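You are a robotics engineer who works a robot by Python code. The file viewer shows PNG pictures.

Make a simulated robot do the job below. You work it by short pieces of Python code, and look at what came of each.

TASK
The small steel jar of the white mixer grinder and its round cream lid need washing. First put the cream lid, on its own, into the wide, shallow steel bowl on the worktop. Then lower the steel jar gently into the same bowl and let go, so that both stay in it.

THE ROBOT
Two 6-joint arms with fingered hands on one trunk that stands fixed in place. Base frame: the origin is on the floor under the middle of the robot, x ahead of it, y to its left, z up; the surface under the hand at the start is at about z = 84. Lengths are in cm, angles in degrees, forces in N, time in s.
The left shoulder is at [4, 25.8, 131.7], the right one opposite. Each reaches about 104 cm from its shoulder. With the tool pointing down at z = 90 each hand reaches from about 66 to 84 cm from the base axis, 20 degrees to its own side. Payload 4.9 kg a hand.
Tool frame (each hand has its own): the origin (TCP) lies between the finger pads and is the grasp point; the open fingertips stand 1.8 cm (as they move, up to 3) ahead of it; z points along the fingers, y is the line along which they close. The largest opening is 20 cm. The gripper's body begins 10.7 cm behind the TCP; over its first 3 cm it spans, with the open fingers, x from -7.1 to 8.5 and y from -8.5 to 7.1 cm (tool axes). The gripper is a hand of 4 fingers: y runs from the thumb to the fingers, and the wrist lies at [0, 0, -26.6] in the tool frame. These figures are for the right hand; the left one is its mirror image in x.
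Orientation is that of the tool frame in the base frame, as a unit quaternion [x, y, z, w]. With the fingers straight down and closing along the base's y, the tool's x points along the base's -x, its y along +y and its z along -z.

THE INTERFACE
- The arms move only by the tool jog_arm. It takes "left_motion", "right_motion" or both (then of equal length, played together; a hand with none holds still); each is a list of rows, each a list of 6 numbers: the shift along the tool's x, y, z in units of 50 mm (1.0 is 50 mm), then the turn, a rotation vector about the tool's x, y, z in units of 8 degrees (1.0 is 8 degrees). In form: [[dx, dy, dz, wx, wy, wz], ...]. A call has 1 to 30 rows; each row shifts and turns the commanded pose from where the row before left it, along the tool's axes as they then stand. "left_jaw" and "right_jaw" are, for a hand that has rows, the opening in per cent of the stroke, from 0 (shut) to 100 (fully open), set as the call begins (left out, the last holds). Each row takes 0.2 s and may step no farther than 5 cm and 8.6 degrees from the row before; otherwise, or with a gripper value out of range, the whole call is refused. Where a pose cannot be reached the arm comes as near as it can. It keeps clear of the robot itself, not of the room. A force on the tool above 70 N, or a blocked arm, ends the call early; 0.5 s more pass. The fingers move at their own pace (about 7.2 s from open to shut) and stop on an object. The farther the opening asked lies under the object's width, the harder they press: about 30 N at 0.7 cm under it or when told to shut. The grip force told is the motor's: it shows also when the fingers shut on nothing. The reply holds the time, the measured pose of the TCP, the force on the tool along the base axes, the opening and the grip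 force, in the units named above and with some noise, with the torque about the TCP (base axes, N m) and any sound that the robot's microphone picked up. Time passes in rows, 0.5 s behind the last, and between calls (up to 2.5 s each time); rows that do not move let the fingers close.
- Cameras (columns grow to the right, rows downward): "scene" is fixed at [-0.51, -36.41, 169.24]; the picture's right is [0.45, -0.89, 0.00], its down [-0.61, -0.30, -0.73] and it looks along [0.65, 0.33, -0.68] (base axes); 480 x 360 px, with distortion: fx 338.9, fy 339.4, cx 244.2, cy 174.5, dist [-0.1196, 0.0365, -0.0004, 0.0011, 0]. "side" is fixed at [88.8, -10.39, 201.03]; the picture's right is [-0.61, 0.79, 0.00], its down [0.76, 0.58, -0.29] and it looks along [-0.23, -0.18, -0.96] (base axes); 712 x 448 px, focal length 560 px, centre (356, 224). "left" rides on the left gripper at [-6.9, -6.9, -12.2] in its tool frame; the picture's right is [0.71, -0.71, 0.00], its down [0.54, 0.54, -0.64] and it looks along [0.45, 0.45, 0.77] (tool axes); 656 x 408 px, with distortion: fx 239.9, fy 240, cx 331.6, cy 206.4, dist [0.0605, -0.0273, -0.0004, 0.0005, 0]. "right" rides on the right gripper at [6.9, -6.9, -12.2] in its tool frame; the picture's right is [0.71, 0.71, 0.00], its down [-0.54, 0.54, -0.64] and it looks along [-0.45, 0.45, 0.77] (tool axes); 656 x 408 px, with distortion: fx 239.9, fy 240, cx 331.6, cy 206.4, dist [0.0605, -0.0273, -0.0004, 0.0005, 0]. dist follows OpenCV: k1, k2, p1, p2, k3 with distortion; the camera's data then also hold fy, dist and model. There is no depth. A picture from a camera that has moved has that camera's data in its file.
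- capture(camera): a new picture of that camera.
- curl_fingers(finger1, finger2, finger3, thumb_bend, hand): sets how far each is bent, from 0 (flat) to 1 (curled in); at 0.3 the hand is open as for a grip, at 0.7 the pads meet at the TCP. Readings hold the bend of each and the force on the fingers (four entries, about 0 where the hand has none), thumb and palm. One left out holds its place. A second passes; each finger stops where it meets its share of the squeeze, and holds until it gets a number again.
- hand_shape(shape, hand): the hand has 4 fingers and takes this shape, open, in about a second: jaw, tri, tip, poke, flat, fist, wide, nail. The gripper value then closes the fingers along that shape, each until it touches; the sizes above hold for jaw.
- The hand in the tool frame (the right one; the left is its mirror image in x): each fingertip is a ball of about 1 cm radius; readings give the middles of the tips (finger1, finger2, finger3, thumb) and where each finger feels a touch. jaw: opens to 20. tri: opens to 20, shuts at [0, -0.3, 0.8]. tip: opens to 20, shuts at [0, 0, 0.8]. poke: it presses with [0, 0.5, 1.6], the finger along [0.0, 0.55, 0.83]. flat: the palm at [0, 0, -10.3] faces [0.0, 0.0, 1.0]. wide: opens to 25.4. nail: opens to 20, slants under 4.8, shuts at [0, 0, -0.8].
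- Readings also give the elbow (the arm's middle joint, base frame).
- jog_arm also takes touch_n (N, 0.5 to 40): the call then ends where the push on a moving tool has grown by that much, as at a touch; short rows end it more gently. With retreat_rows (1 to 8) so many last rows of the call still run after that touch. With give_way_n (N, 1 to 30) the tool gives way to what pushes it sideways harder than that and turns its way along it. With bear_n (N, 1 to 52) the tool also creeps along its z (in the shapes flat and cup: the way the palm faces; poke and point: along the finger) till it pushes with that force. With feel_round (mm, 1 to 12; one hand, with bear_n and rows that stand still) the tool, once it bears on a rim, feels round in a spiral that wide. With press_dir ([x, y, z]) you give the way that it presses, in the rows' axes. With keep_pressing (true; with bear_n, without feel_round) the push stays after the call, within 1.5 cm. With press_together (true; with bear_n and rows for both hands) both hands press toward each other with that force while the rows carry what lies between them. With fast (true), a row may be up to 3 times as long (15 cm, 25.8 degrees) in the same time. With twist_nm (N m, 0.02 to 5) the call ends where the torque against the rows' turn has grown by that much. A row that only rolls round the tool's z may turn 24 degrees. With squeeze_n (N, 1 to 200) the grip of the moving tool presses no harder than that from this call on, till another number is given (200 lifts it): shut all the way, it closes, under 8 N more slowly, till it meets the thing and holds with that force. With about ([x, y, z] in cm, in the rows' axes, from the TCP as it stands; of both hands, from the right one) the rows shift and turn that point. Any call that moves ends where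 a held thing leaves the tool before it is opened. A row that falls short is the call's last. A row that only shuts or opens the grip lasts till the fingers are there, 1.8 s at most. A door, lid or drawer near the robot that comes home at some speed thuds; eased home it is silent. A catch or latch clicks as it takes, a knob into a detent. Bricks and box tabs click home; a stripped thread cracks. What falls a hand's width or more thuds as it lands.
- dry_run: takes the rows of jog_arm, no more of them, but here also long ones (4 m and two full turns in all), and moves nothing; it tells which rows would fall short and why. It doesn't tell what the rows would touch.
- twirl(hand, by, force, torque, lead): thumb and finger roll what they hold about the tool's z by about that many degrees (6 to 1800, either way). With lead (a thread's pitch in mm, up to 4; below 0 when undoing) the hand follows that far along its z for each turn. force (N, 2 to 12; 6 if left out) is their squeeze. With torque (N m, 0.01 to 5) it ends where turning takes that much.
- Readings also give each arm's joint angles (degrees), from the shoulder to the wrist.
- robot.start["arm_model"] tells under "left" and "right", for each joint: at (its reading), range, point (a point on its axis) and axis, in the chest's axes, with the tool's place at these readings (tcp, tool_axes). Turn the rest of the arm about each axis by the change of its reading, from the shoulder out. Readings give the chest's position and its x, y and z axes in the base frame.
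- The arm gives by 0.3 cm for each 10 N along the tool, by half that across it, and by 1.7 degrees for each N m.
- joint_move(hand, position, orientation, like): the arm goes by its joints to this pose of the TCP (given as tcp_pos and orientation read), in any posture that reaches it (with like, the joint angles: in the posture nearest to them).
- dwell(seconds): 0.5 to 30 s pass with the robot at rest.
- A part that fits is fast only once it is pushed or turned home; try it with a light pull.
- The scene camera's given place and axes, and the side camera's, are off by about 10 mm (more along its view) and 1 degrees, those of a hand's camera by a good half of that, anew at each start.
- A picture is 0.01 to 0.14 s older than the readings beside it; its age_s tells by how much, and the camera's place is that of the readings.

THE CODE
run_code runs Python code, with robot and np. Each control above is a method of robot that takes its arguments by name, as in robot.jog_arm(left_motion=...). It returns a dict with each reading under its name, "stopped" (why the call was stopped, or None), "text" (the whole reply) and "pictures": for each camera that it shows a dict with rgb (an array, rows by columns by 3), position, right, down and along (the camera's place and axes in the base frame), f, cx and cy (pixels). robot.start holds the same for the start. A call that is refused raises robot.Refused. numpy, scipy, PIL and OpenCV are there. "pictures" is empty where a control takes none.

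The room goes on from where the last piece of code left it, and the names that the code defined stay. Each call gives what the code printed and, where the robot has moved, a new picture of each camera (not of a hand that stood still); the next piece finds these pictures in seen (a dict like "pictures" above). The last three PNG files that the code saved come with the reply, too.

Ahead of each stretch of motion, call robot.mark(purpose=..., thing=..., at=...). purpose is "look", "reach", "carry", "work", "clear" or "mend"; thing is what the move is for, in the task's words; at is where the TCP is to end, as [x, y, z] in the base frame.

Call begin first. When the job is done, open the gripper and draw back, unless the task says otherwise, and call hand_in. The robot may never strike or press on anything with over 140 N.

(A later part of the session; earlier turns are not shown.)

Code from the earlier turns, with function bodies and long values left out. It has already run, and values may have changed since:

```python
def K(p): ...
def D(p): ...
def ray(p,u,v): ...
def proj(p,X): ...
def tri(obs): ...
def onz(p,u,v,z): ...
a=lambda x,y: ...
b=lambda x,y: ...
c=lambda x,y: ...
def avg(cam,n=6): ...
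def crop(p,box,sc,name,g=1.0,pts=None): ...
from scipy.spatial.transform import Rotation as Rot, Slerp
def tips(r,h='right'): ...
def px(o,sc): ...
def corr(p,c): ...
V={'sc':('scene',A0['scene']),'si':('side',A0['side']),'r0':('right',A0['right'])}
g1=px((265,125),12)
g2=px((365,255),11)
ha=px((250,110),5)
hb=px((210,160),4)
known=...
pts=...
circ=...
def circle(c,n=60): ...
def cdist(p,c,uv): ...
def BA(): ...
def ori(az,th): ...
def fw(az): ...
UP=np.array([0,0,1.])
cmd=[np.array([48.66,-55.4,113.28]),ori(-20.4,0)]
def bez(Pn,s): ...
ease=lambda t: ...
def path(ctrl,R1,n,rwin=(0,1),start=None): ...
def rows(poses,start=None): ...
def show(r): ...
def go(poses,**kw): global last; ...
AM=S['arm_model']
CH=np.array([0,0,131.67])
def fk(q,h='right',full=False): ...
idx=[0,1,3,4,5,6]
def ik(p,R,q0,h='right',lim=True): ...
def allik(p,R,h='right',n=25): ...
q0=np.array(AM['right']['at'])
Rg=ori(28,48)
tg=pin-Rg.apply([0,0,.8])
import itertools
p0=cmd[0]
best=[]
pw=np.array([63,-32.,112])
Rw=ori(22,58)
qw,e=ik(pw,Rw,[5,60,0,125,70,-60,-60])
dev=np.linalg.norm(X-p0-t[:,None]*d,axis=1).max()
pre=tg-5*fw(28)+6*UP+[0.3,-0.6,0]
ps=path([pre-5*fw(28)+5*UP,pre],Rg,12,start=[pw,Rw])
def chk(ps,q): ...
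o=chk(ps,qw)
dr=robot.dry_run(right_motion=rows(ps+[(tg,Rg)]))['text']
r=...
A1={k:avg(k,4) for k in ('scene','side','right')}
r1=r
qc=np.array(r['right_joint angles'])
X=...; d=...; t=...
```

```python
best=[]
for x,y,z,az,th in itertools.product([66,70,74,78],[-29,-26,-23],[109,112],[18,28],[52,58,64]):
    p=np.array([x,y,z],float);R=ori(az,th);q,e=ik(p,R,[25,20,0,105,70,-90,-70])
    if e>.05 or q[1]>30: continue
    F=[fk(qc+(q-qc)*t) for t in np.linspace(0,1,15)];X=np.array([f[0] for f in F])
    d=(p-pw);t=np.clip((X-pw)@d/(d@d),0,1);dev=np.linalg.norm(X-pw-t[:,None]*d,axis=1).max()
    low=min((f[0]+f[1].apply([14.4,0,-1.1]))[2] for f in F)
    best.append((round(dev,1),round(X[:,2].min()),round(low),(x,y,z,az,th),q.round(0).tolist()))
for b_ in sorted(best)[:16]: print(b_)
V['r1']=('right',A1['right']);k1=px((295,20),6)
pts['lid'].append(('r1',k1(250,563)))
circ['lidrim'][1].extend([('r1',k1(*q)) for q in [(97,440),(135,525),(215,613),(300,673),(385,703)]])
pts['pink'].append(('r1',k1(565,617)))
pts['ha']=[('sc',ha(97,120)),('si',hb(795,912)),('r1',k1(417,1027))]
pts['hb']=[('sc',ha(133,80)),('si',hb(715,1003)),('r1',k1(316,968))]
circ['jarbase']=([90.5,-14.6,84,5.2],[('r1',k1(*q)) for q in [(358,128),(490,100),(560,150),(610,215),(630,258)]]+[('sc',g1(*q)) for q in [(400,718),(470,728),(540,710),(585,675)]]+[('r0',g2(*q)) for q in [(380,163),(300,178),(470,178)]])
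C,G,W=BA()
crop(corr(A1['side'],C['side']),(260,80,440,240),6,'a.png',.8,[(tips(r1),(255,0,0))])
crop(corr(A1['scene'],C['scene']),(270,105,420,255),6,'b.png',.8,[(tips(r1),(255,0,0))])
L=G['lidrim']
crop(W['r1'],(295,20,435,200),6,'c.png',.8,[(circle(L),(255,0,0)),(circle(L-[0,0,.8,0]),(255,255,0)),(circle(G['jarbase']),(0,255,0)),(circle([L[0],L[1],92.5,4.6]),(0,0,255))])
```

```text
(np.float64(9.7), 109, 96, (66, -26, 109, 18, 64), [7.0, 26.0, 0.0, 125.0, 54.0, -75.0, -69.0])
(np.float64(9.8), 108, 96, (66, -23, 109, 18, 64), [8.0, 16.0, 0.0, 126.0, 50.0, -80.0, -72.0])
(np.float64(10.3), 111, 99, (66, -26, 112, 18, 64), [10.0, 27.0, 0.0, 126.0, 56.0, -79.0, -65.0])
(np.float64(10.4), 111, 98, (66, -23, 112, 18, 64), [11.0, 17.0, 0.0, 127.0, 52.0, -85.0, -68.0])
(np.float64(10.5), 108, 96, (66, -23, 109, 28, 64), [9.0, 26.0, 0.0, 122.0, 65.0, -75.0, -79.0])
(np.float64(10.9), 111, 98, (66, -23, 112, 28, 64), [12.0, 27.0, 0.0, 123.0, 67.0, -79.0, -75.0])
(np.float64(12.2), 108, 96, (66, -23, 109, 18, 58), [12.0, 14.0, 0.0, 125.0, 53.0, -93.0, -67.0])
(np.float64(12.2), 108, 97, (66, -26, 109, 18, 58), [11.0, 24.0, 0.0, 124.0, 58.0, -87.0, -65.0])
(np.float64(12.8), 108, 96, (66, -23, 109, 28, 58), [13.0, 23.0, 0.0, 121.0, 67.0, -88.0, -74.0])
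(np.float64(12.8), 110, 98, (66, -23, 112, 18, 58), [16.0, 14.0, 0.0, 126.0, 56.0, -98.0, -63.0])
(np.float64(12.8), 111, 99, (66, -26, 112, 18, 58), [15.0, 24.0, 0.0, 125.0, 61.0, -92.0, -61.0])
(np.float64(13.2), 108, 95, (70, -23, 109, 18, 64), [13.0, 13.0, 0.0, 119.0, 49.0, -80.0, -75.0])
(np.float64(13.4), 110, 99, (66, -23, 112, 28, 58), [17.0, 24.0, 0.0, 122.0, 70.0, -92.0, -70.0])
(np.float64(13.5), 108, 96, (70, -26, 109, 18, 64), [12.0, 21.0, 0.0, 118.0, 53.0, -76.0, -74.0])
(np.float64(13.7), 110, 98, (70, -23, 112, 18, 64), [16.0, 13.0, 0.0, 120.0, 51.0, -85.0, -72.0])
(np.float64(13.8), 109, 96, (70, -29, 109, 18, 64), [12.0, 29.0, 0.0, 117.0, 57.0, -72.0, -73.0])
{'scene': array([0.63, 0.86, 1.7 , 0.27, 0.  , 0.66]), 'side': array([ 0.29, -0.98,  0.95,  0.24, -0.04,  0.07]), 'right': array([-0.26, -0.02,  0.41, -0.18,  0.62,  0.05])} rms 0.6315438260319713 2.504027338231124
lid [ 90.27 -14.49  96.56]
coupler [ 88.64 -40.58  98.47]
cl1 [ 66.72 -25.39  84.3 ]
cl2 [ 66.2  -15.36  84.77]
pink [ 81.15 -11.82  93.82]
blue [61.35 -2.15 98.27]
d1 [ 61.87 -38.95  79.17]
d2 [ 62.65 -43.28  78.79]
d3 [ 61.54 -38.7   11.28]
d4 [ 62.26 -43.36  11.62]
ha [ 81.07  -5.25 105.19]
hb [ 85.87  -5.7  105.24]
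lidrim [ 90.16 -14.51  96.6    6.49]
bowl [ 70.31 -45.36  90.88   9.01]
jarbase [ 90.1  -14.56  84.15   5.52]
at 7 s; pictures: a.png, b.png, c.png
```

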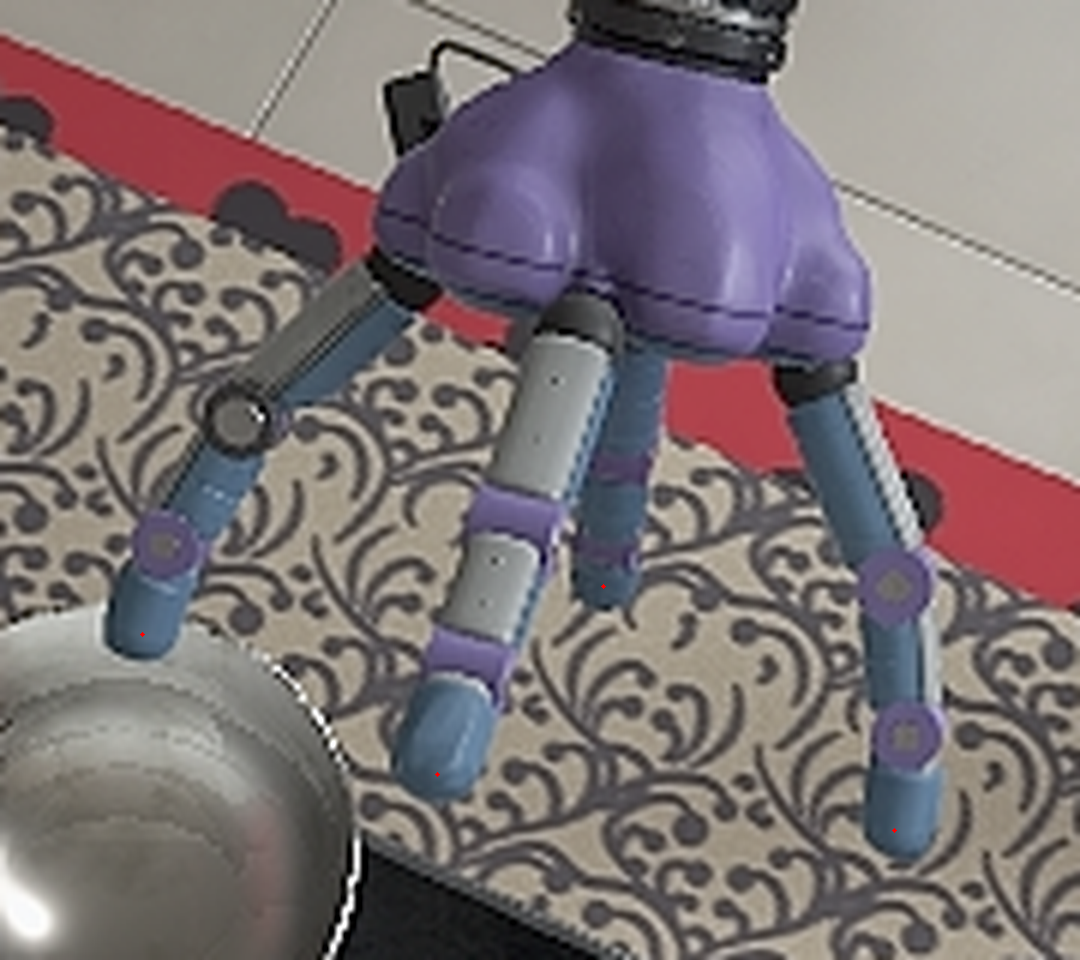

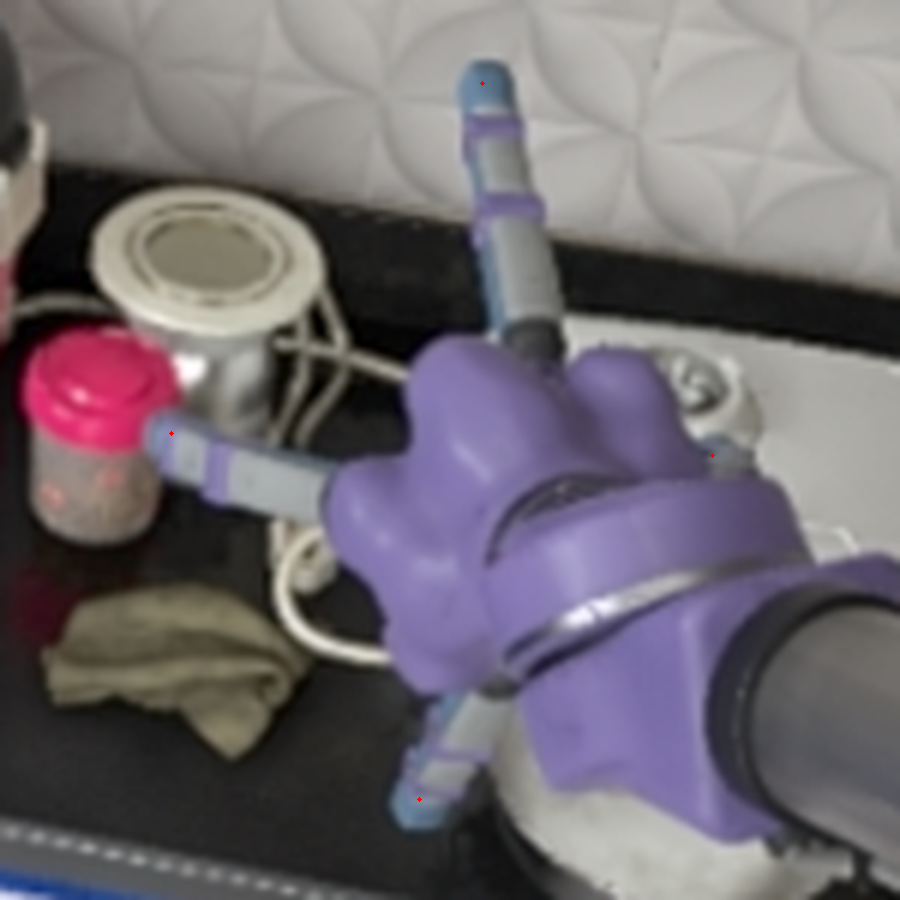

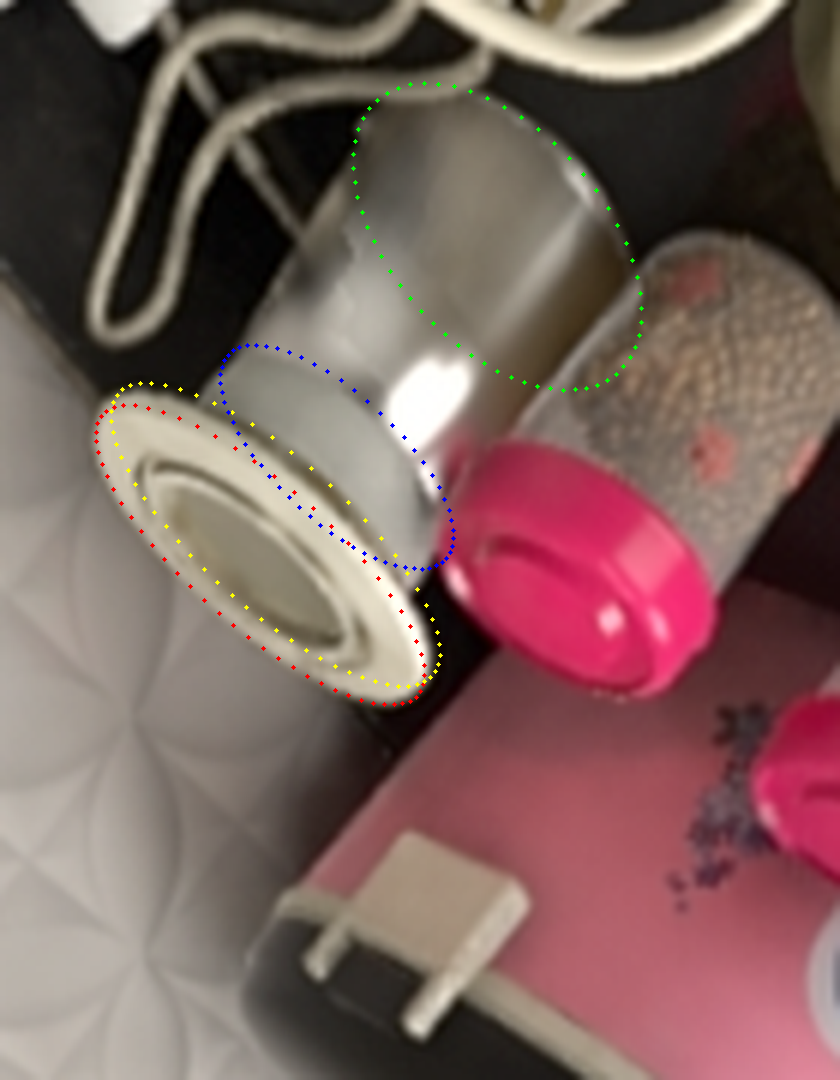

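```python
m1=px((260,80),6);m2=px((270,105),6);T1=tips(r1)
known+=[('si',T1[3],m1(142,624),.7),('si',T1[1],m1(901,824),.7),('si',T1[2],m1(438,757),.9),('si',T1[0],m1(604,580),.7),('sc',T1[2],m2(487,85),.7),('sc',T1[1],m2(166,436),.7),('sc',T1[0],m2(418,803),.7)]
pin=np.array([90.25,-14.5,95.9])-1.2*fw(28);tg=pin-Rg.apply([0,0,.8])
pre=tg-5*fw(28)+5*UP+[0.3,-0.6,0]
p2=np.array([70,-25.,111]);R2=ori(26,60)
q2,e=ik(p2,R2,[20,22,0,115,66,-85,-75]);print(q2.round(1),e)
X=np.array([fk(qc+(q2-qc)*t)[0] for t in np.linspace(0,1,15)]);d=p2-pw;t=np.clip((X-pw)@d/(d@d),0,1);dev=np.linalg.norm(X-pw-t[:,None]*d,axis=1).max();print('dev',dev)
assert dev<18 and q2[1]<30
robot.mark(purpose='reach',thing='cream lid',at=[float(v) for v in tg])
r=robot.joint_move(hand='right',position=p2.tolist(),orientation=R2.as_quat().tolist(),like=q2.tolist());show(r)
cmd[:]=[p2,R2]
ps=path([pre-5*fw(28)+5*UP,pre],Rg,11)
dr=robot.dry_run(right_motion=rows(ps+[(tg,Rg)]))['text'];print(dr)
if not r['stopped'] and 'would fall short' not in dr:
    r=go(ps,right_jaw=76)
```

```text
[ 18.5  23.5   0.  115.3  66.8 -85.7 -75.3] 8.637925769990622e-14
dev 15.901919980644864
Traceback (most recent call last):
  File "code15", line 10, in <module>
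    r=robot.joint_move(hand='right',position=p2.tolist(),orientation=R2.as_quat().tolist(),like=q2.tolist());show(r)
Refused: it found no way there; nothing moved
at 7 s; pictures: scene, side
```

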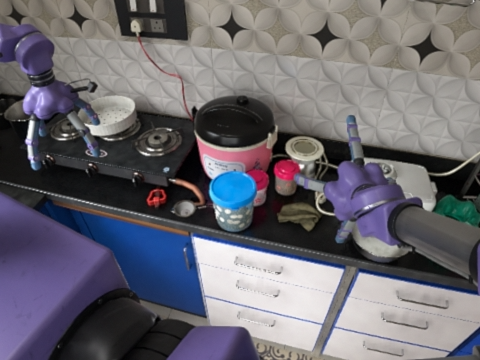

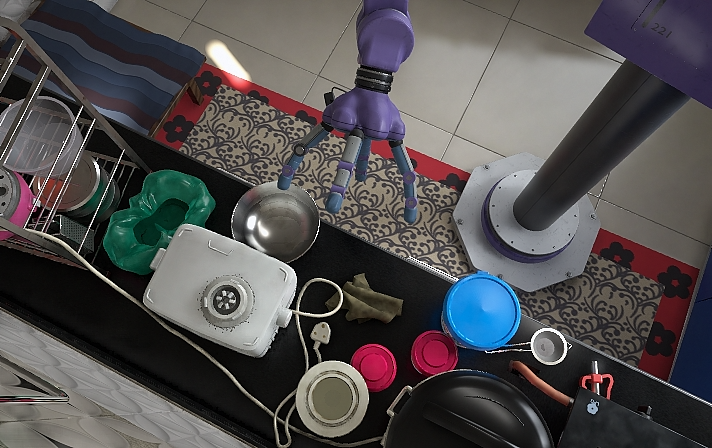

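```python
cmd[:]=[pw,Rw]
for p,R in [(p2,R2),([66,-26,112],ori(18,64)),([66,-23,112],ori(28,64)),([76,-22,112],ori(28,55)),(pre,Rg),(tg,Rg)]:
    print(np.round(p),robot.dry_run(right_motion=rows([(np.array(p,float),R)]))['text'].split('\n')[0])
for t in np.linspace(0,1,11):
    p,R,J=fk(qc+(q2-qc)*t,full=True)
    T=p+R.apply([[14.4,0,-1.1],[0,11,.8],[-14.4,0,-1.1],[0,-11,.8]])
    print(round(t,1),p.round(0),R.apply([0,0,1]).round(2),T.round(0).tolist(),J[3].round(0),J[5].round(0))
```

```text
[ 70. -25. 111.] right hand would fall short: row 1 (row 1: joint 2 at its end (1 is at the shoulder); short by 3.6 cm and 2.0 degrees; another posture of the arm reaches the last pose)
[ 66 -26 112] right hand would fall short: row 1 (row 1: joint 2 at its end (1 is at the shoulder); short by 1.3 cm and 1.0 degrees; another posture of the arm reaches the last pose)
[ 66 -23 112] right hand would fall short: row 1 (row 1: joint 2 at its end (1 is at the shoulder); short by 1.9 cm and 1.0 degrees; another posture of the arm reaches the last pose)
[ 76 -22 112] right hand would fall short: row 1 (row 1: joint 2 at its end (1 is at the shoulder); short by 10.4 cm and 4.0 degrees; another posture of the arm reaches the last pose)
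[ 85. -18. 101.] right hand would fall short: row 1 (row 1: joint 2 at its end (1 is at the shoulder); short by 21.6 cm and 9.0 degrees; another posture of the arm reaches the last pose)
[ 89. -15.  96.] right hand would fall short: row 1 (row 1: joint 2 at its end (1 is at the shoulder); short by 28.1 cm and 9.0 degrees; another posture of the arm reaches the last pose)
0.0 [ 63. -32. 112.] [ 0.79  0.32 -0.53] [[55.0, -35.0, 100.0], [60.0, -22.0, 112.0], [69.0, -30.0, 125.0], [68.0, -42.0, 112.0]] [ 14. -58. 148.] [ 42. -40. 126.]
0.1 [ 65. -36. 115.] [ 0.88  0.23 -0.42] [[59.0, -39.0, 103.0], [63.0, -25.0, 114.0], [70.0, -34.0, 129.0], [69.0, -47.0, 115.0]] [ 11. -61. 143.] [ 42. -42. 126.]
0.2 [ 67. -40. 117.] [ 0.93  0.13 -0.35] [[61.0, -42.0, 104.0], [66.0, -29.0, 116.0], [71.0, -39.0, 131.0], [69.0, -51.0, 118.0]] [  9. -62. 138.] [ 42. -44. 126.]
0.3 [ 67. -44. 118.] [ 0.95  0.03 -0.31] [[62.0, -45.0, 104.0], [68.0, -33.0, 116.0], [71.0, -42.0, 132.0], [69.0, -55.0, 118.0]] [  7. -63. 132.] [ 42. -45. 126.]
0.4 [ 68. -46. 117.] [ 0.95 -0.04 -0.31] [[62.0, -47.0, 104.0], [69.0, -35.0, 116.0], [71.0, -45.0, 131.0], [68.0, -57.0, 117.0]] [  7. -63. 126.] [ 43. -45. 125.]
0.5 [ 68. -47. 115.] [ 0.93 -0.07 -0.35] [[62.0, -47.0, 102.0], [69.0, -36.0, 114.0], [72.0, -46.0, 129.0], [68.0, -58.0, 116.0]] [  7. -61. 120.] [ 43. -45. 125.]
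0.6 [ 68. -46. 113.] [ 0.91 -0.06 -0.4 ] [[61.0, -46.0, 100.0], [69.0, -35.0, 112.0], [73.0, -45.0, 127.0], [69.0, -57.0, 113.0]] [  8. -59. 114.] [ 44. -44. 124.]
0.7 [ 69. -43. 111.] [ 0.89 -0.01 -0.45] [[61.0, -43.0, 99.0], [69.0, -32.0, 111.0], [74.0, -42.0, 125.0], [70.0, -54.0, 111.0]] [ 10. -55. 109.] [ 45. -43. 123.]
0.8 [ 69. -38. 110.] [ 0.86  0.09 -0.49] [[61.0, -39.0, 98.0], [69.0, -27.0, 109.0], [75.0, -37.0, 123.0], [71.0, -49.0, 110.0]] [ 12. -51. 105.] [ 46. -41. 123.]
0.9 [ 70. -32. 110.] [ 0.83  0.23 -0.51] [[62.0, -34.0, 98.0], [68.0, -21.0, 109.0], [76.0, -30.0, 123.0], [73.0, -43.0, 109.0]] [ 15. -46. 102.] [ 48. -38. 123.]
1.0 [ 70. -25. 111.] [ 0.78  0.38 -0.5 ] [[63.0, -29.0, 99.0], [66.0, -15.0, 111.0], [76.0, -22.0, 124.0], [75.0, -35.0, 111.0]] [ 18. -41. 100.] [ 49. -35. 124.]
at 7 s; pictures: scene, side
```

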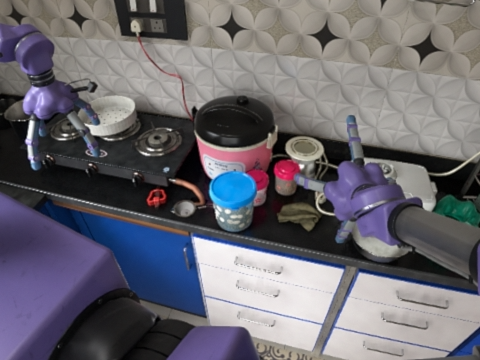

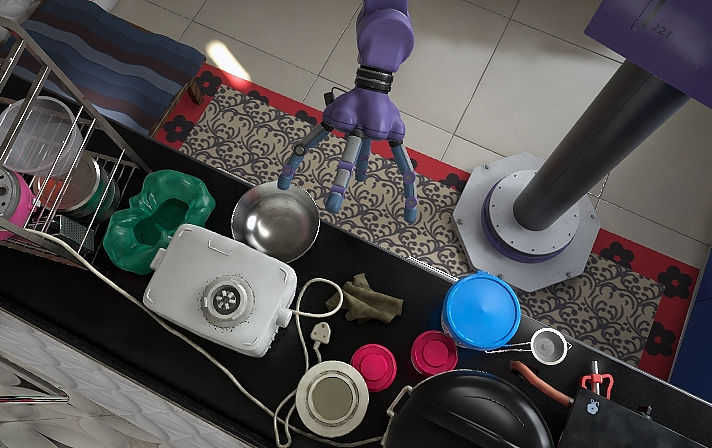

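```python
robot.mark(purpose='reach',thing='cream lid',at=[float(v) for v in tg])
ok=False
for x,y,z,az,th in [(68,-24,111,24,63),(66,-24,111,22,64),(66,-26,112,18,64),(64,-25,112,20,66),(64,-25,112,20,70)]:
    p2=np.array([x,y,z],float);R2=ori(az,th);q2,e=ik(p2,R2,[12,22,0,125,60,-80,-70])
    if q2[1]>30 or e>.05: print('skip',q2);continue
    try:
        r=robot.joint_move(hand='right',position=p2.tolist(),orientation=R2.as_quat().tolist(),like=q2.tolist());show(r);ok=True;cmd[:]=[p2,R2];break
    except robot.Refused as ex: print((x,y,z,az,th),ex)
if ok:
    ps=path([pre-6*fw(28)+6*UP,pre],Rg,12)
    dr=robot.dry_run(right_motion=rows(ps+[(tg,Rg)]))['text'];print(dr)
    if not r['stopped'] and 'would fall short' not in dr:
        r=go(ps,right_jaw=76)
```

```text
(68, -24, 111, 24, 63) it found no way there; nothing moved
(66, -24, 111, 22, 64) it found no way there; nothing moved
(66, -26, 112, 18, 64) it found no way there; nothing moved
skip [  5.77086355  30.86522025   0.         129.35606851  56.42009553 -73.50502927 -65.55917356]
skip [  2.62847536  32.30422876   0.         129.60196755  53.00592115 -64.66346612 -67.8772078 ]
at 7 s; pictures: scene, side
```

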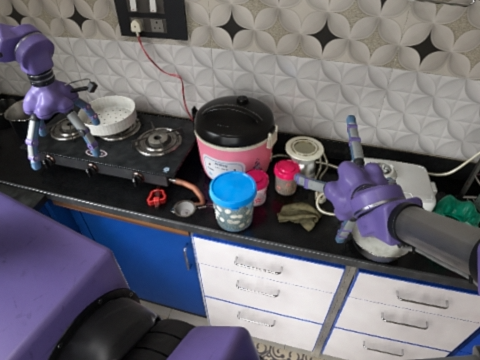

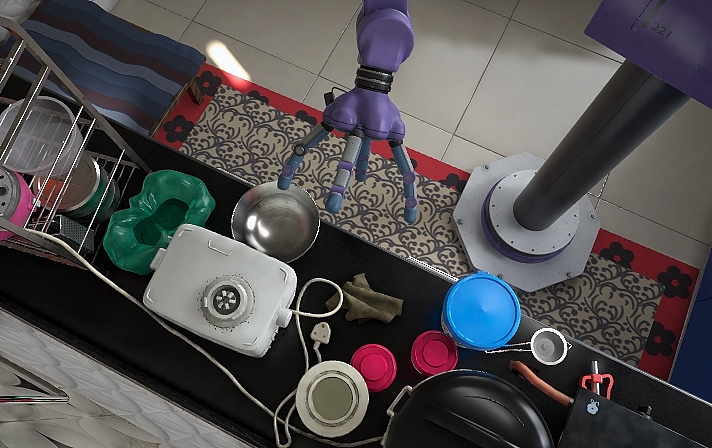

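```python
cmd[:]=[pw,Rw]
qc,e=ik(pw,Rw,qc);print(qc.round(1))
for (x,y,z,az,th) in [(66,-26,112,18,64),(70,-25,111,26,60),(66,-30,112,30,58)]:
  for n in (8,12,18):
    p2=np.array([x,y,z],float);R2=ori(az,th);q2,e=ik(p2,R2,[12,22,0,125,60,-80,-70])
    pj=[fk(qc+(q2-qc)*t) for t in np.linspace(0,1,n+1)[1:]]
    ps=path([pre-6*fw(28)+6*UP,pre],Rg,10,start=[p2,R2])
    print((x,y,z,az,th),n,q2.round(0),robot.dry_run(right_motion=rows(pj+ps))['text'].split('\n')[0])
```

```text
[-21.  120.    0.  125.5  10.2 -15.2  18. ]
(66, -26, 112, 18, 64) 8 [ 10.  27.   0. 126.  56. -79. -65.] every row is in reach
(66, -26, 112, 18, 64) 12 [ 10.  27.   0. 126.  56. -79. -65.] every row is in reach
(66, -26, 112, 18, 64) 18 [ 10.  27.   0. 126.  56. -79. -65.] every row is in reach
(70, -25, 111, 26, 60) 8 [ 18.  23.   0. 115.  67. -86. -75.] right hand would fall short: row 8, 9, 10, 11, 12, 13, 14, 15, 16, 17, 18 (row 8: joint 2 at its end (1 is at the shoulder); short by 6.8 cm and 9.0 degrees; another posture of the arm reaches the last pose)
(70, -25, 111, 26, 60) 12 [ 18.  23.   0. 115.  67. -86. -75.] every row is in reach
(70, -25, 111, 26, 60) 18 [ 18.  23.   0. 115.  67. -86. -75.] every row is in reach
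(66, -30, 112, 30, 58) 8 [ 13.  45.   0. 118.  82. -75. -76.] every row is in reach
(66, -30, 112, 30, 58) 12 [ 13.  45.   0. 118.  82. -75. -76.] every row is in reach
(66, -30, 112, 30, 58) 18 [ 13.  45.   0. 118.  82. -75. -76.] every row is in reach
at 7 s; pictures: scene, side
```

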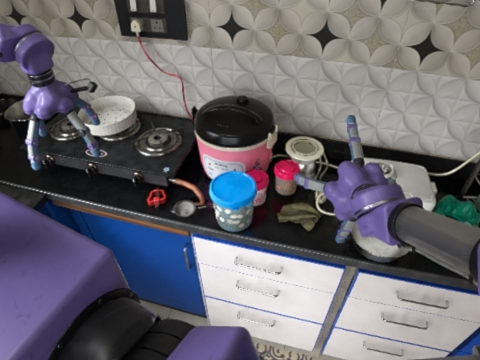

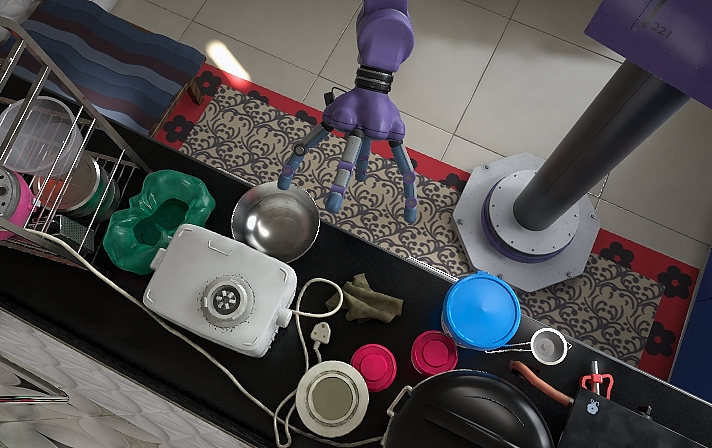

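```python
p2=np.array([68,-29,111.5]);R2=ori(28,57);q2,e=ik(p2,R2,[12,40,0,120,70,-80,-70]);print(q2.round(0))
good=None
for n in (14,15,16,13,12,18):
    pj=[]
    for t in np.linspace(0,1,n+1)[1:]:
        J=fk(qc+(q2-qc)*t,full=True)[2];R=ori(22+6*ease(t/.5),58-t)
        pj.append((J[5]+R.apply([0,0,26.57]),R))
    ps=path([pre-6*fw(28)+6*UP,pre],Rg,12,start=list(pj[-1]))
    dr=robot.dry_run(right_motion=rows(pj+ps))['text'].split('\n')[0];print(n,dr)
    if 'every row' in dr: good=pj;break
print(np.array([p for p,R in pj]).round(1).tolist())
if good:
    robot.mark(purpose='reach',thing='cream lid',at=[float(v) for v in tg])
    r=go(pj,right_jaw=76)
    if not r['stopped'] and r['right_joint angles'][1]<80:
        r=go(ps)
```

```text
[ 17.  36.   0. 115.  77. -84. -74.]
14 every row is in reach
[[63.0, -33.1, 112.4], [62.8, -33.8, 112.6], [62.7, -34.3, 112.7], [62.6, -34.6, 112.7], [62.5, -34.8, 112.5], [62.6, -34.8, 112.3], [62.9, -34.8, 112.0], [63.3, -34.7, 111.7], [63.9, -34.4, 111.5], [64.5, -33.8, 111.2], [65.3, -33.0, 111.1], [66.1, -31.9, 111.0], [67.1, -30.6, 111.2], [68.0, -29.0, 111.5]]
time: 10.0
right_tcp_pos: [68.16, -28.93, 111.25]
right_orientation: [-0.213, 0.854, 0.117, 0.461]
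right_contact_force: [-0.6, -0.1, 0.9]
right_ft_torque: [-0.02, -0.05, 0.0]
right_grip_width: 15.36
right_gripper_force: 0.0
right_shape: tip
right_bend: [0.0, 0.4, 0.0, 0.39]
right_finger forces: [0.0, 0.0, 0.0, 0.1, 0.0, 0.0]
right_fingertips: [[14.11, 0.09, -0.87], [0.04, 8.54, 0.89], [-14.12, -0.12, -0.88], [0.05, -8.56, 0.75]]
right_joint angles: [-32.4, 144.4, 0.0, 115.1, 109.8, 20.9, -84.7]
right_elbow: [22.86, -47.59, 155.91]
right joints allow a turn about the tool's z of: [240.0, -90.0] | stopped: None
at 10 s; pictures: scene, right, side
```

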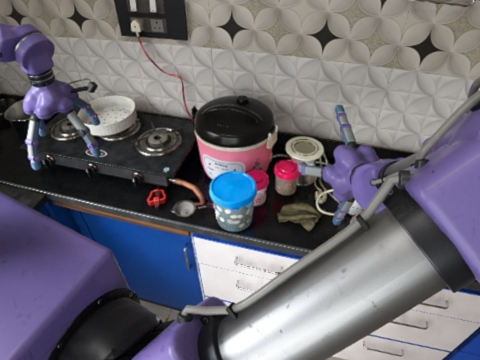

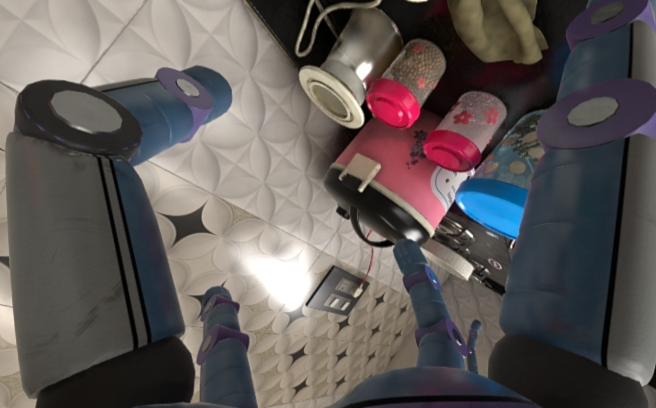

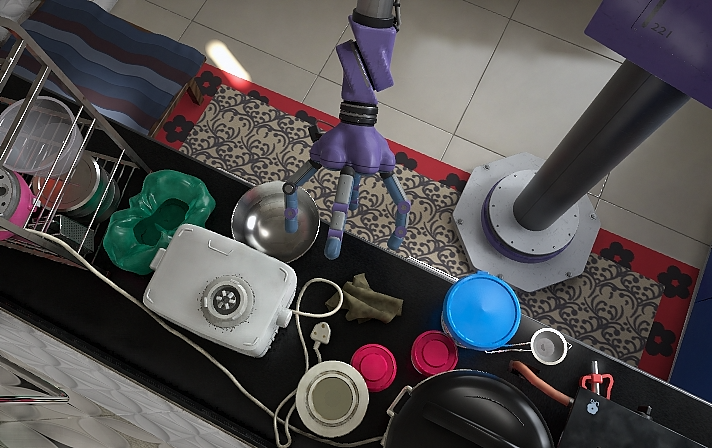

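```python
qa=np.array(r['right_joint angles']);pa=cmd[0].copy()
def sweep(qa,qb):
    ts=np.linspace(0,1,21);F=[fk(qa+(qb-qa)*t,full=True) for t in ts];X=np.array([f[0] for f in F]);a,b_=X[0],X[-1]
    d=b_-a;t=np.clip((X-a)@d/(d@d+1e-9),0,1);sl=Slerp([0,1],Rot.concatenate([F[0][1],F[-1][1]]))
    return dict(dev=round(np.linalg.norm(X-a-t[:,None]*d,axis=1).max(),1),sync=round(np.linalg.norm(X-a-ts[:,None]*d,axis=1).max(),1),sink=round(min(a[2],b_[2])-X[:,2].min(),1),rot=round(max(np.degrees((sl(t_).inv()*f[1]).magnitude()) for t_,f in zip(ts,F))))
print('taken',sweep(q0,qc));print('asked',sweep(q0,qw))
print('refused',sweep(qc,ik(np.array([66,-26,112.]),ori(18,64),[12,22,0,125,60,-80,-70])[0]))
best=[]
for x,y,z,az,th in itertools.product([68,73,78],[-29,-23],[111.5,117],[18,28],[50,57,66]):
    p=np.array([x,y,z],float);R=ori(az,th);q,e=ik(p,R,[25,20,0,105,70,-90,-70])
    if e<.05: best.append((sweep(qa,q),(x,y,z,az,th),q.round(0).tolist()))
best.sort(key=lambda b:b[0]['dev'])
for b_ in best[::3]: print({k:float(v) for k,v in b_[0].items()},b_[1:])
import inspect
print(robot.joint_move.__doc__)
```

```text
taken {'dev': np.float64(3.9), 'sync': np.float64(10.6), 'sink': np.float64(0.5), 'rot': 30}
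asked {'dev': np.float64(18.8), 'sync': np.float64(21.1), 'sink': np.float64(0.0), 'rot': 63}
refused {'dev': np.float64(10.2), 'sync': np.float64(12.7), 'sink': np.float64(0.7), 'rot': 20}
{'dev': 8.9, 'sync': 9.1, 'sink': 0.0, 'rot': 4.0} ((68, -29, 117, 18, 66), [16.0, 36.0, 0.0, 123.0, 63.0, -77.0, -62.0])
{'dev': 9.2, 'sync': 11.7, 'sink': 0.0, 'rot': 3.0} ((68, -23, 117, 28, 66), [19.0, 26.0, 0.0, 121.0, 69.0, -83.0, -72.0])
{'dev': 9.6, 'sync': 12.0, 'sink': 2.9, 'rot': 2.0} ((68, -23, 111.5, 28, 66), [13.0, 25.0, 0.0, 120.0, 66.0, -76.0, -79.0])
{'dev': 10.7, 'sync': 10.9, 'sink': 0.0, 'rot': 3.0} ((68, -29, 117, 18, 57), [23.0, 30.0, 0.0, 121.0, 70.0, -97.0, -57.0])
{'dev': 10.8, 'sync': 13.4, 'sink': 0.3, 'rot': 5.0} ((68, -23, 117, 28, 57), [26.0, 21.0, 0.0, 119.0, 74.0, -103.0, -65.0])
{'dev': 11.3, 'sync': 14.7, 'sink': 3.3, 'rot': 4.0} ((73, -23, 111.5, 18, 66), [18.0, 11.0, 0.0, 115.0, 49.0, -79.0, -77.0])
{'dev': 11.9, 'sync': 14.9, 'sink': 2.4, 'rot': 4.0} ((68, -23, 117, 18, 50), [31.0, 10.0, 0.0, 119.0, 66.0, -123.0, -52.0])
{'dev': 12.2, 'sync': 12.8, 'sink': 1.4, 'rot': 3.0} ((73, -29, 111.5, 18, 66), [17.0, 26.0, 0.0, 113.0, 57.0, -72.0, -75.0])
{'dev': 12.4, 'sync': 12.4, 'sink': 2.9, 'rot': 2.0} ((68, -29, 111.5, 18, 50), [22.0, 26.0, 0.0, 117.0, 69.0, -104.0, -58.0])
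{'dev': 12.5, 'sync': 15.8, 'sink': 2.3, 'rot': 5.0} ((73, -23, 111.5, 28, 66), [20.0, 19.0, 0.0, 111.0, 65.0, -78.0, -85.0])
{'dev': 13.0, 'sync': 16.4, 'sink': 0.7, 'rot': 3.0} ((73, -23, 117, 18, 57), [30.0, 10.0, 0.0, 113.0, 57.0, -105.0, -64.0])
{'dev': 14.0, 'sync': 14.5, 'sink': 1.9, 'rot': 4.0} ((73, -29, 111.5, 18, 57), [23.0, 23.0, 0.0, 111.0, 61.0, -90.0, -69.0])
{'dev': 14.1, 'sync': 14.5, 'sink': 0.0, 'rot': 4.0} ((73, -29, 117, 18, 57), [30.0, 23.0, 0.0, 111.0, 66.0, -98.0, -64.0])
{'dev': 14.9, 'sync': 18.3, 'sink': 1.1, 'rot': 6.0} ((73, -23, 117, 18, 50), [35.0, 7.0, 0.0, 110.0, 61.0, -118.0, -58.0])
{'dev': 15.5, 'sync': 15.9, 'sink': 1.2, 'rot': 8.0} ((73, -29, 111.5, 28, 57), [25.0, 28.0, 0.0, 106.0, 75.0, -88.0, -79.0])
{'dev': 15.8, 'sync': 16.3, 'sink': 2.4, 'rot': 5.0} ((73, -29, 111.5, 18, 50), [29.0, 20.0, 0.0, 108.0, 65.0, -104.0, -64.0])
{'dev': 16.7, 'sync': 16.9, 'sink': 0.0, 'rot': 7.0} ((78, -29, 117, 18, 66), [29.0, 21.0, 0.0, 105.0, 59.0, -80.0, -76.0])
{'dev': 17.1, 'sync': 20.0, 'sink': 0.0, 'rot': 10.0} ((78, -23, 117, 28, 66), [31.0, 16.0, 0.0, 102.0, 65.0, -84.0, -84.0])
{'dev': 17.4, 'sync': 20.8, 'sink': 3.3, 'rot': 9.0} ((78, -23, 111.5, 18, 57), [30.0, 7.0, 0.0, 103.0, 50.0, -92.0, -74.0])
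{'dev': 18.8, 'sync': 18.8, 'sink': 0.0, 'rot': 11.0} ((78, -29, 117, 28, 66), [31.0, 26.0, 0.0, 100.0, 74.0, -79.0, -86.0])
{'dev': 19.0, 'sync': 21.9, 'sink': 0.0, 'rot': 12.0} ((78, -23, 117, 28, 57), [37.0, 13.0, 0.0, 99.0, 66.0, -99.0, -76.0])
{'dev': 19.7, 'sync': 22.8, 'sink': 0.3, 'rot': 11.0} ((78, -23, 117, 18, 50), [41.0, 6.0, 0.0, 100.0, 56.0, -111.0, -64.0])
{'dev': 20.7, 'sync': 24.0, 'sink': 3.2, 'rot': 14.0} ((78, -23, 111.5, 28, 50), [37.0, 11.0, 0.0, 96.0, 64.0, -104.0, -77.0])
{'dev': 21.0, 'sync': 21.2, 'sink': 0.0, 'rot': 11.0} ((78, -29, 117, 18, 50), [40.0, 16.0, 0.0, 98.0, 64.0, -108.0, -65.0])
None
at 10 s; pictures: none, as the robot has not moved
```

```python
robot.mark(purpose='reach',thing='cream lid',at=[float(v) for v in tg])
ok=False
for x,y,z,az,th in [(74,-24,112,26,54),(73,-23,111.5,22,60),(70,-24,111.5,24,57),(73,-23,116,22,57),(69,-24,116,24,62),(78,-22,112,28,50),(80,-22,118,28,50)]:
    p2=np.array([x,y,z],float);R2=ori(az,th);q2,e=ik(p2,R2,[12,22,0,125,60,-80,-70])
    if q2[1]>28 or e>.05: print('skip',q2);continue
    for kw in ({'like':q2.tolist()},{}):
        try:
            r=robot.joint_move(hand='right',position=p2.tolist(),orientation=R2.as_quat().tolist(),**kw);show(r);ok=True;cmd[:]=[p2,R2];break
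        except robot.Refused as ex: print((x,y,z,az,th),list(kw),ex)
    if ok: break
if ok:
    ps=path([pre-4*fw(28)+5*UP,pre],Rg,10)
    dr=robot.dry_run(right_motion=rows(ps+[(tg,Rg)]))['text'];print(dr)
    if not r['stopped'] and 'would fall short' not in dr and r['right_joint angles'][1]<60:
        r=go(ps)
```

```text
(74, -24, 112, 26, 54) ['like'] it found no way there; nothing moved
(74, -24, 112, 26, 54) [] it found no way there; nothing moved
(73, -23, 111.5, 22, 60) ['like'] it found no way there; nothing moved
(73, -23, 111.5, 22, 60) [] it found no way there; nothing moved
(70, -24, 111.5, 24, 57) ['like'] it found no way there; nothing moved
(70, -24, 111.5, 24, 57) [] it found no way there; nothing moved
(73, -23, 116, 22, 57) ['like'] it found no way there; nothing moved
(73, -23, 116, 22, 57) [] it found no way there; nothing moved
(69, -24, 116, 24, 62) ['like'] it found no way there; nothing moved
(69, -24, 116, 24, 62) [] it found no way there; nothing moved
(78, -22, 112, 28, 50) ['like'] it found no way there; nothing moved
(78, -22, 112, 28, 50) [] it found no way there; nothing moved
(80, -22, 118, 28, 50) ['like'] it found no way there; nothing moved
(80, -22, 118, 28, 50) [] it found no way there; nothing moved
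at 10 s; pictures: scene, side
```

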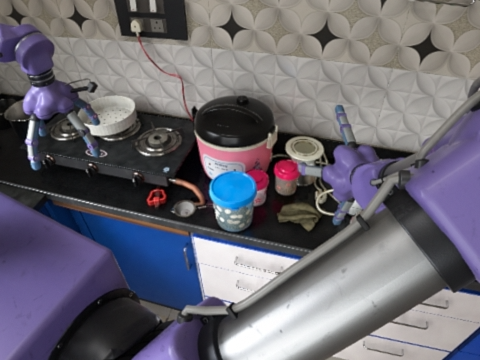

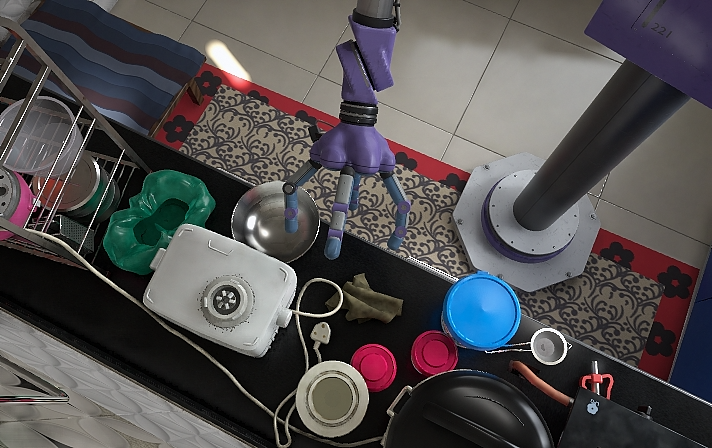

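```python
m=AM['right'];PT=np.array(m['point']);AX=np.array(m['axis']);AX[idx]/=np.linalg.norm(AX[idx],axis=1)[:,None];AT=np.array(m['at']);TA=np.array(m['tool_axes']).T
def rod(a,t):
    Kk=np.array([[0,-a[2],a[1]],[a[2],0,-a[0]],[-a[1],a[0],0]]);return np.eye(3)+np.sin(t)*Kk+(1-np.cos(t))*Kk@Kk
def fkJ(q):
    R=np.eye(3);t=np.zeros(3);Ps=[];As=[]
    for i in idx:
        Ps.append(R@PT[i]+t);As.append(R@AX[i]);Ri=rod(AX[i],np.radians(q[i]-AT[i]));t=t+R@(PT[i]-Ri@PT[i]);R=R@Ri
    p=R@np.array(m['tcp'])+t;As=np.array(As)
    return p+CH,R@TA,np.vstack([np.cross(As,(p-np.array(Ps))/100).T,As.T])
def sim(q,start,poses,lam,it,w,tol=1e-4):
    q=np.array(q,float);p0,R0=start;o=[]
    for p1,R1 in poses:
        for p,R in (((p0+p1)/2,R0*Rot.from_rotvec((R0.inv()*R1).as_rotvec()/2)),(p1,R1)):
            Rm=R.as_matrix()
            for _ in range(it):
                a,b_,J=fkJ(q);E=Rm@b_.T;e=np.r_[(p-a)/100,w*.5*np.array([E[2,1]-E[1,2],E[0,2]-E[2,0],E[1,0]-E[0,1]])];J[3:]*=w
                if np.linalg.norm(e)<tol: break
                dq=J.T@np.linalg.solve(J@J.T+lam**2*np.eye(6),e);dq*=min(1,.2/np.abs(dq).max());q[idx]+=np.degrees(dq)
        p0,R0=p1,R1;o.append(q.copy())
    return np.array(o)
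PARS=[(l,i,w,t) for l,i in ((.003,10),(.01,4),(.01,20),(.03,8),(.03,30),(.06,30)) for w in (.3,1) for t in (1e-4,1e-3)]
print('old path',[sim(qc,[pw,Rw],pj,*P_)[-1][[1,5]].round().tolist() for P_ in PARS])
qa,e=ik(cmd[0],cmd[1],qa);print(qa.round(1),cmd[0])
def design(roll,rise,over):
    pe=np.array([69,-29,111.]);Re=ori(28,57);qe,_=ik(pe,Re,[12,40,0,120,70,-80,-70])
    tf=(qa[1]-90)/(qa[1]-qe[1]);qf=qa+(qe-qa)*tf;qf[0]+=rise
    out=[]
    q2s=[141,135,127,118,109,100,93,90,88,83,75,66,56,46,qe[1]]
    rl=[.03,.12,.27,.45,.65,.85,1,.9,.6,.3,.1,0,0,0,0];ov=[0,0,0,0,0,.5,1,1,.3,0,0,0,0,0,0]
    for a_,r_,o_ in zip(q2s,rl,ov):
        q=qa+(qe-qa)*(qa[1]-a_)/(qa[1]-qe[1]);q[0]+=rise*r_;q[6]+=roll*r_
        p,R=fk(q);out.append((p+[0,-over*o_,0],R))
    return out
for roll,rise,over in [(0,0,.2),(-20,4,0),(-20,4,.2),(20,4,0),(20,4,.2),(20,4,.5)]:
    d_=design(roll,rise,over);res=np.array([sim(qa,cmd,d_,*P_)[-1] for P_ in PARS])
    print(roll,rise,over,(res[:,1]<90).astype(int),(res[:,5]<0).mean())
```

```text
old path [[144.0, -21.0], [144.0, -21.0], [144.0, -21.0], [144.0, -21.0], [144.0, -21.0], [144.0, -21.0], [144.0, -21.0], [144.0, -21.0], [144.0, -21.0], [144.0, -21.0], [144.0, -21.0], [144.0, -21.0], [144.0, 21.0], [144.0, 21.0], [144.0, -21.0], [144.0, -21.0], [144.0, -21.0], [144.0, -21.0], [144.0, -21.0], [144.0, -21.0], [144.0, 21.0], [144.0, 21.0], [144.0, -21.0], [144.0, -21.0]]
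[-32.  143.9   0.  115.5 110.6  20.8 -86.1] [ 68.00701996 -29.00544909 111.50560438]
0 0 0.2 [1 1 1 0 1 0 1 0 1 0 1 0 0 0 0 0 1 0 1 0 0 0 0 0] 0.4166666666666667
-20 4 0 [0 0 0 0 0 0 0 0 0 0 0 0 0 0 0 0 0 0 0 0 0 0 0 0] 0.08333333333333333
-20 4 0.2 [1 1 1 0 1 0 1 0 1 0 1 0 0 0 0 0 1 0 1 0 0 0 0 0] 0.4166666666666667
20 4 0 [0 0 0 0 0 0 0 0 0 0 0 0 0 0 0 0 0 0 0 0 0 0 0 0] 0.08333333333333333
20 4 0.2 [1 1 1 1 1 1 1 1 1 1 1 1 1 0 1 0 1 0 1 0 1 0 1 0] 0.75
20 4 0.5 [0 1 0 0 1 1 1 1 1 1 1 1 1 1 1 1 1 1 1 1 1 1 1 1] 0.9583333333333334
at 10 s; pictures: none, as the robot has not moved
```

```python
def design(roll,rise,over):
    pe=np.array([73,-26,110.]);Re=ori(28,55);qe,_=ik(pe,Re,[12,40,0,120,70,-80,-70])
    out=[]
    q2s=[141,134,125,115,105,97,92,90,89,86,81,74,66]
    rl=[.03,.15,.35,.58,.8,.95,1,.85,.6,.35,.15,.04,0];ov=[0,0,0,0,.3,.8,1,1,.6,.1,0,0,0]
    for a_,r_,o_ in zip(q2s,rl,ov):
        q=qa+(qe-qa)*(qa[1]-a_)/(qa[1]-qe[1]);q[0]+=rise*r_;q[6]+=roll*r_
        p,R=fk(q);out.append((p+[0,-over*o_,0],R))
    return out
for roll,rise,over in [(24,3,.25),(24,3,.4),(24,3,.6),(24,3,.9),(24,0,.5)]:
    d_=design(roll,rise,over);res=np.array([sim(qa,cmd,d_,*P_)[-1] for P_ in PARS])
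    print(roll,rise,over,(res[:,1]<90).astype(int),(res[:,5]<0).mean())
d_=design(24,3,.5);rw=np.array(rows(d_));print(np.linalg.norm(rw[:,:3],axis=1).round(2),np.linalg.norm(rw[:,3:],axis=1).round(2))
for p,R in d_: print(p.round(1),(p+R.apply([14.4,0,-1.1])).round(1))
ps=path([np.array([74,-30,110.]),pre-5*fw(28)+6*UP,pre],Rg,14,start=list(d_[-1]))
print(robot.dry_run(right_motion=rows(d_+ps))['text'].split('\n')[0])
for p,R in ps[::2]: print(p.round(1),(p+R.apply([14.4,0,-1.1])).round(1))
```

```text
24 3 0.25 [0 1 0 1 1 1 1 1 1 1 1 1 1 0 1 0 1 0 1 0 1 0 1 0] 1.0
24 3 0.4 [1 1 1 1 1 1 1 1 1 1 1 1 1 1 1 1 1 1 1 1 1 1 1 1] 1.0
24 3 0.6 [1 0 0 1 1 1 1 1 1 1 1 1 1 1 1 1 1 1 1 1 1 1 1 1] 1.0
24 3 0.9 [1 0 0 0 1 1 1 1 1 1 1 1 1 1 1 1 1 1 1 1 1 1 1 1] 1.0
24 0 0.5 [1 1 0 0 1 1 1 1 1 1 1 1 1 1 1 1 1 1 1 1 1 1 1 1] 1.0
[0.27 0.62 0.71 0.64 0.5  0.31 0.14 0.15 0.19 0.24 0.25 0.27 0.32] [0.11 0.39 0.63 0.73 0.7  0.49 0.18 0.42 0.72 0.71 0.55 0.29 0.1 ]
[ 68.  -30.2 112.1] [ 60.2 -34.1 100.6]
[ 68.  -32.9 113.6] [ 60.  -36.2 102. ]
[ 67.7 -36.1 115.1] [ 59.4 -38.1 103.5]
[ 67.4 -39.1 116.2] [ 58.9 -39.7 104.6]
[ 67.2 -41.6 116.7] [ 58.5 -40.8 105.1]
[ 67.2 -43.2 116.6] [ 58.4 -41.4 105.2]
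[ 67.2 -43.8 116.2] [ 58.4 -41.6 105. ]
[ 67.1 -43.9 115.5] [ 58.4 -42.6 104.1]
[ 66.9 -43.8 114.6] [ 58.4 -43.9 102.9]
[ 66.7 -43.7 113.4] [ 58.5 -45.2 101.6]
[ 66.7 -43.7 112.1] [ 58.7 -46.3 100.4]
[ 66.9 -43.3 110.9] [ 59.  -46.5  99.2]
[ 67.5 -42.3 109.8] [ 59.6 -45.6  98.2]
every row is in reach
[ 67.8 -41.8 109.8] [ 59.9 -45.1  98.2]
[ 69.8 -38.1 109.7] [ 61.7 -41.6  98.3]
[ 73.1 -32.4 109.2] [ 64.7 -36.2  98.1]
[ 76.8 -26.6 107.9] [ 68.2 -30.7  97.1]
[ 80.3 -22.  105.8] [ 71.4 -26.5  95.3]
[ 82.9 -19.4 103.4] [ 73.8 -24.1  93.2]
[ 84.4 -18.4 101.7] [ 75.1 -23.3  91.7]
at 10 s; pictures: scene, side
```

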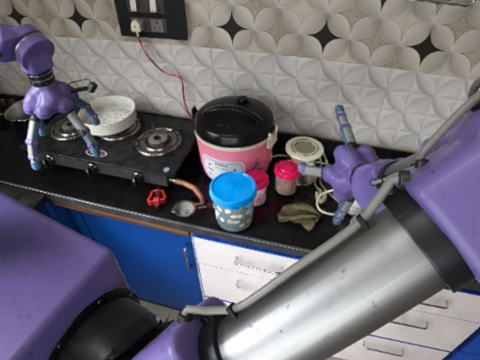

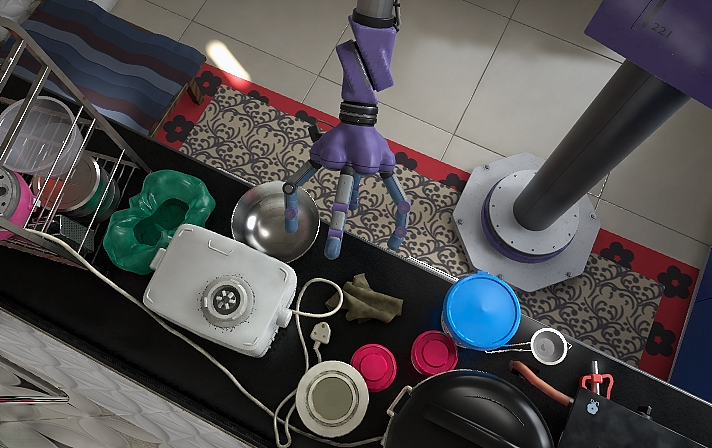

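```python
robot.mark(purpose='mend',thing='cream lid',at=[float(v) for v in d_[-1][0]])
r=go(d_)
ja=r['right_joint angles']
if not r['stopped'] and ja[1]<85 and ja[5]<0:
    robot.mark(purpose='reach',thing='cream lid',at=[float(v) for v in tg])
    r=go(ps)
```

```text
time: 13.2
right_tcp_pos: [67.43, -42.31, 109.99]
right_orientation: [-0.166, 0.859, 0.082, 0.478]
right_contact_force: [1.4, -0.2, 0.7]
right_ft_torque: [-0.01, 0.0, 0.01]
right_grip_width: 15.36
right_gripper_force: 0.0
right_shape: tip
right_bend: [0.0, 0.4, 0.0, 0.39]
right_finger forces: [0.0, 0.0, 0.0, 0.0, 0.0, 0.0]
right_fingertips: [[14.11, 0.09, -0.87], [0.04, 8.54, 0.89], [-14.12, -0.12, -0.88], [0.05, -8.56, 0.75]]
right_joint angles: [4.0, 66.6, 0.0, 110.3, 84.7, -50.9, -80.3]
right_elbow: [8.07, -60.19, 117.46]
right joints allow a turn about the tool's z of: [250.0, -90.0] | stopped: None
time: 16.5
right_tcp_pos: [84.51, -18.35, 101.39]
right_orientation: [-0.223, 0.885, 0.098, 0.397]
right_contact_force: [-0.1, -0.2, 0.4]
right_ft_torque: [0.02, 0.03, 0.01]
right_grip_width: 15.36
right_gripper_force: 0.1
right_shape: tip
right_bend: [0.0, 0.4, 0.0, 0.39]
right_finger forces: [0.1, 0.1, 0.1, 0.0, 0.0, 0.0]
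right_fingertips: [[14.11, 0.09, -0.87], [0.04, 8.54, 0.89], [-14.12, -0.12, -0.88], [0.05, -8.56, 0.75]]
right_joint angles: [38.5, 2.1, 0.0, 77.5, 48.8, -86.5, -91.7]
right_elbow: [29.69, -27.13, 104.87]
right joints allow a turn about the tool's z of: [260.0, -80.0] | stopped: None
at 16 s; pictures: scene, right, side
```

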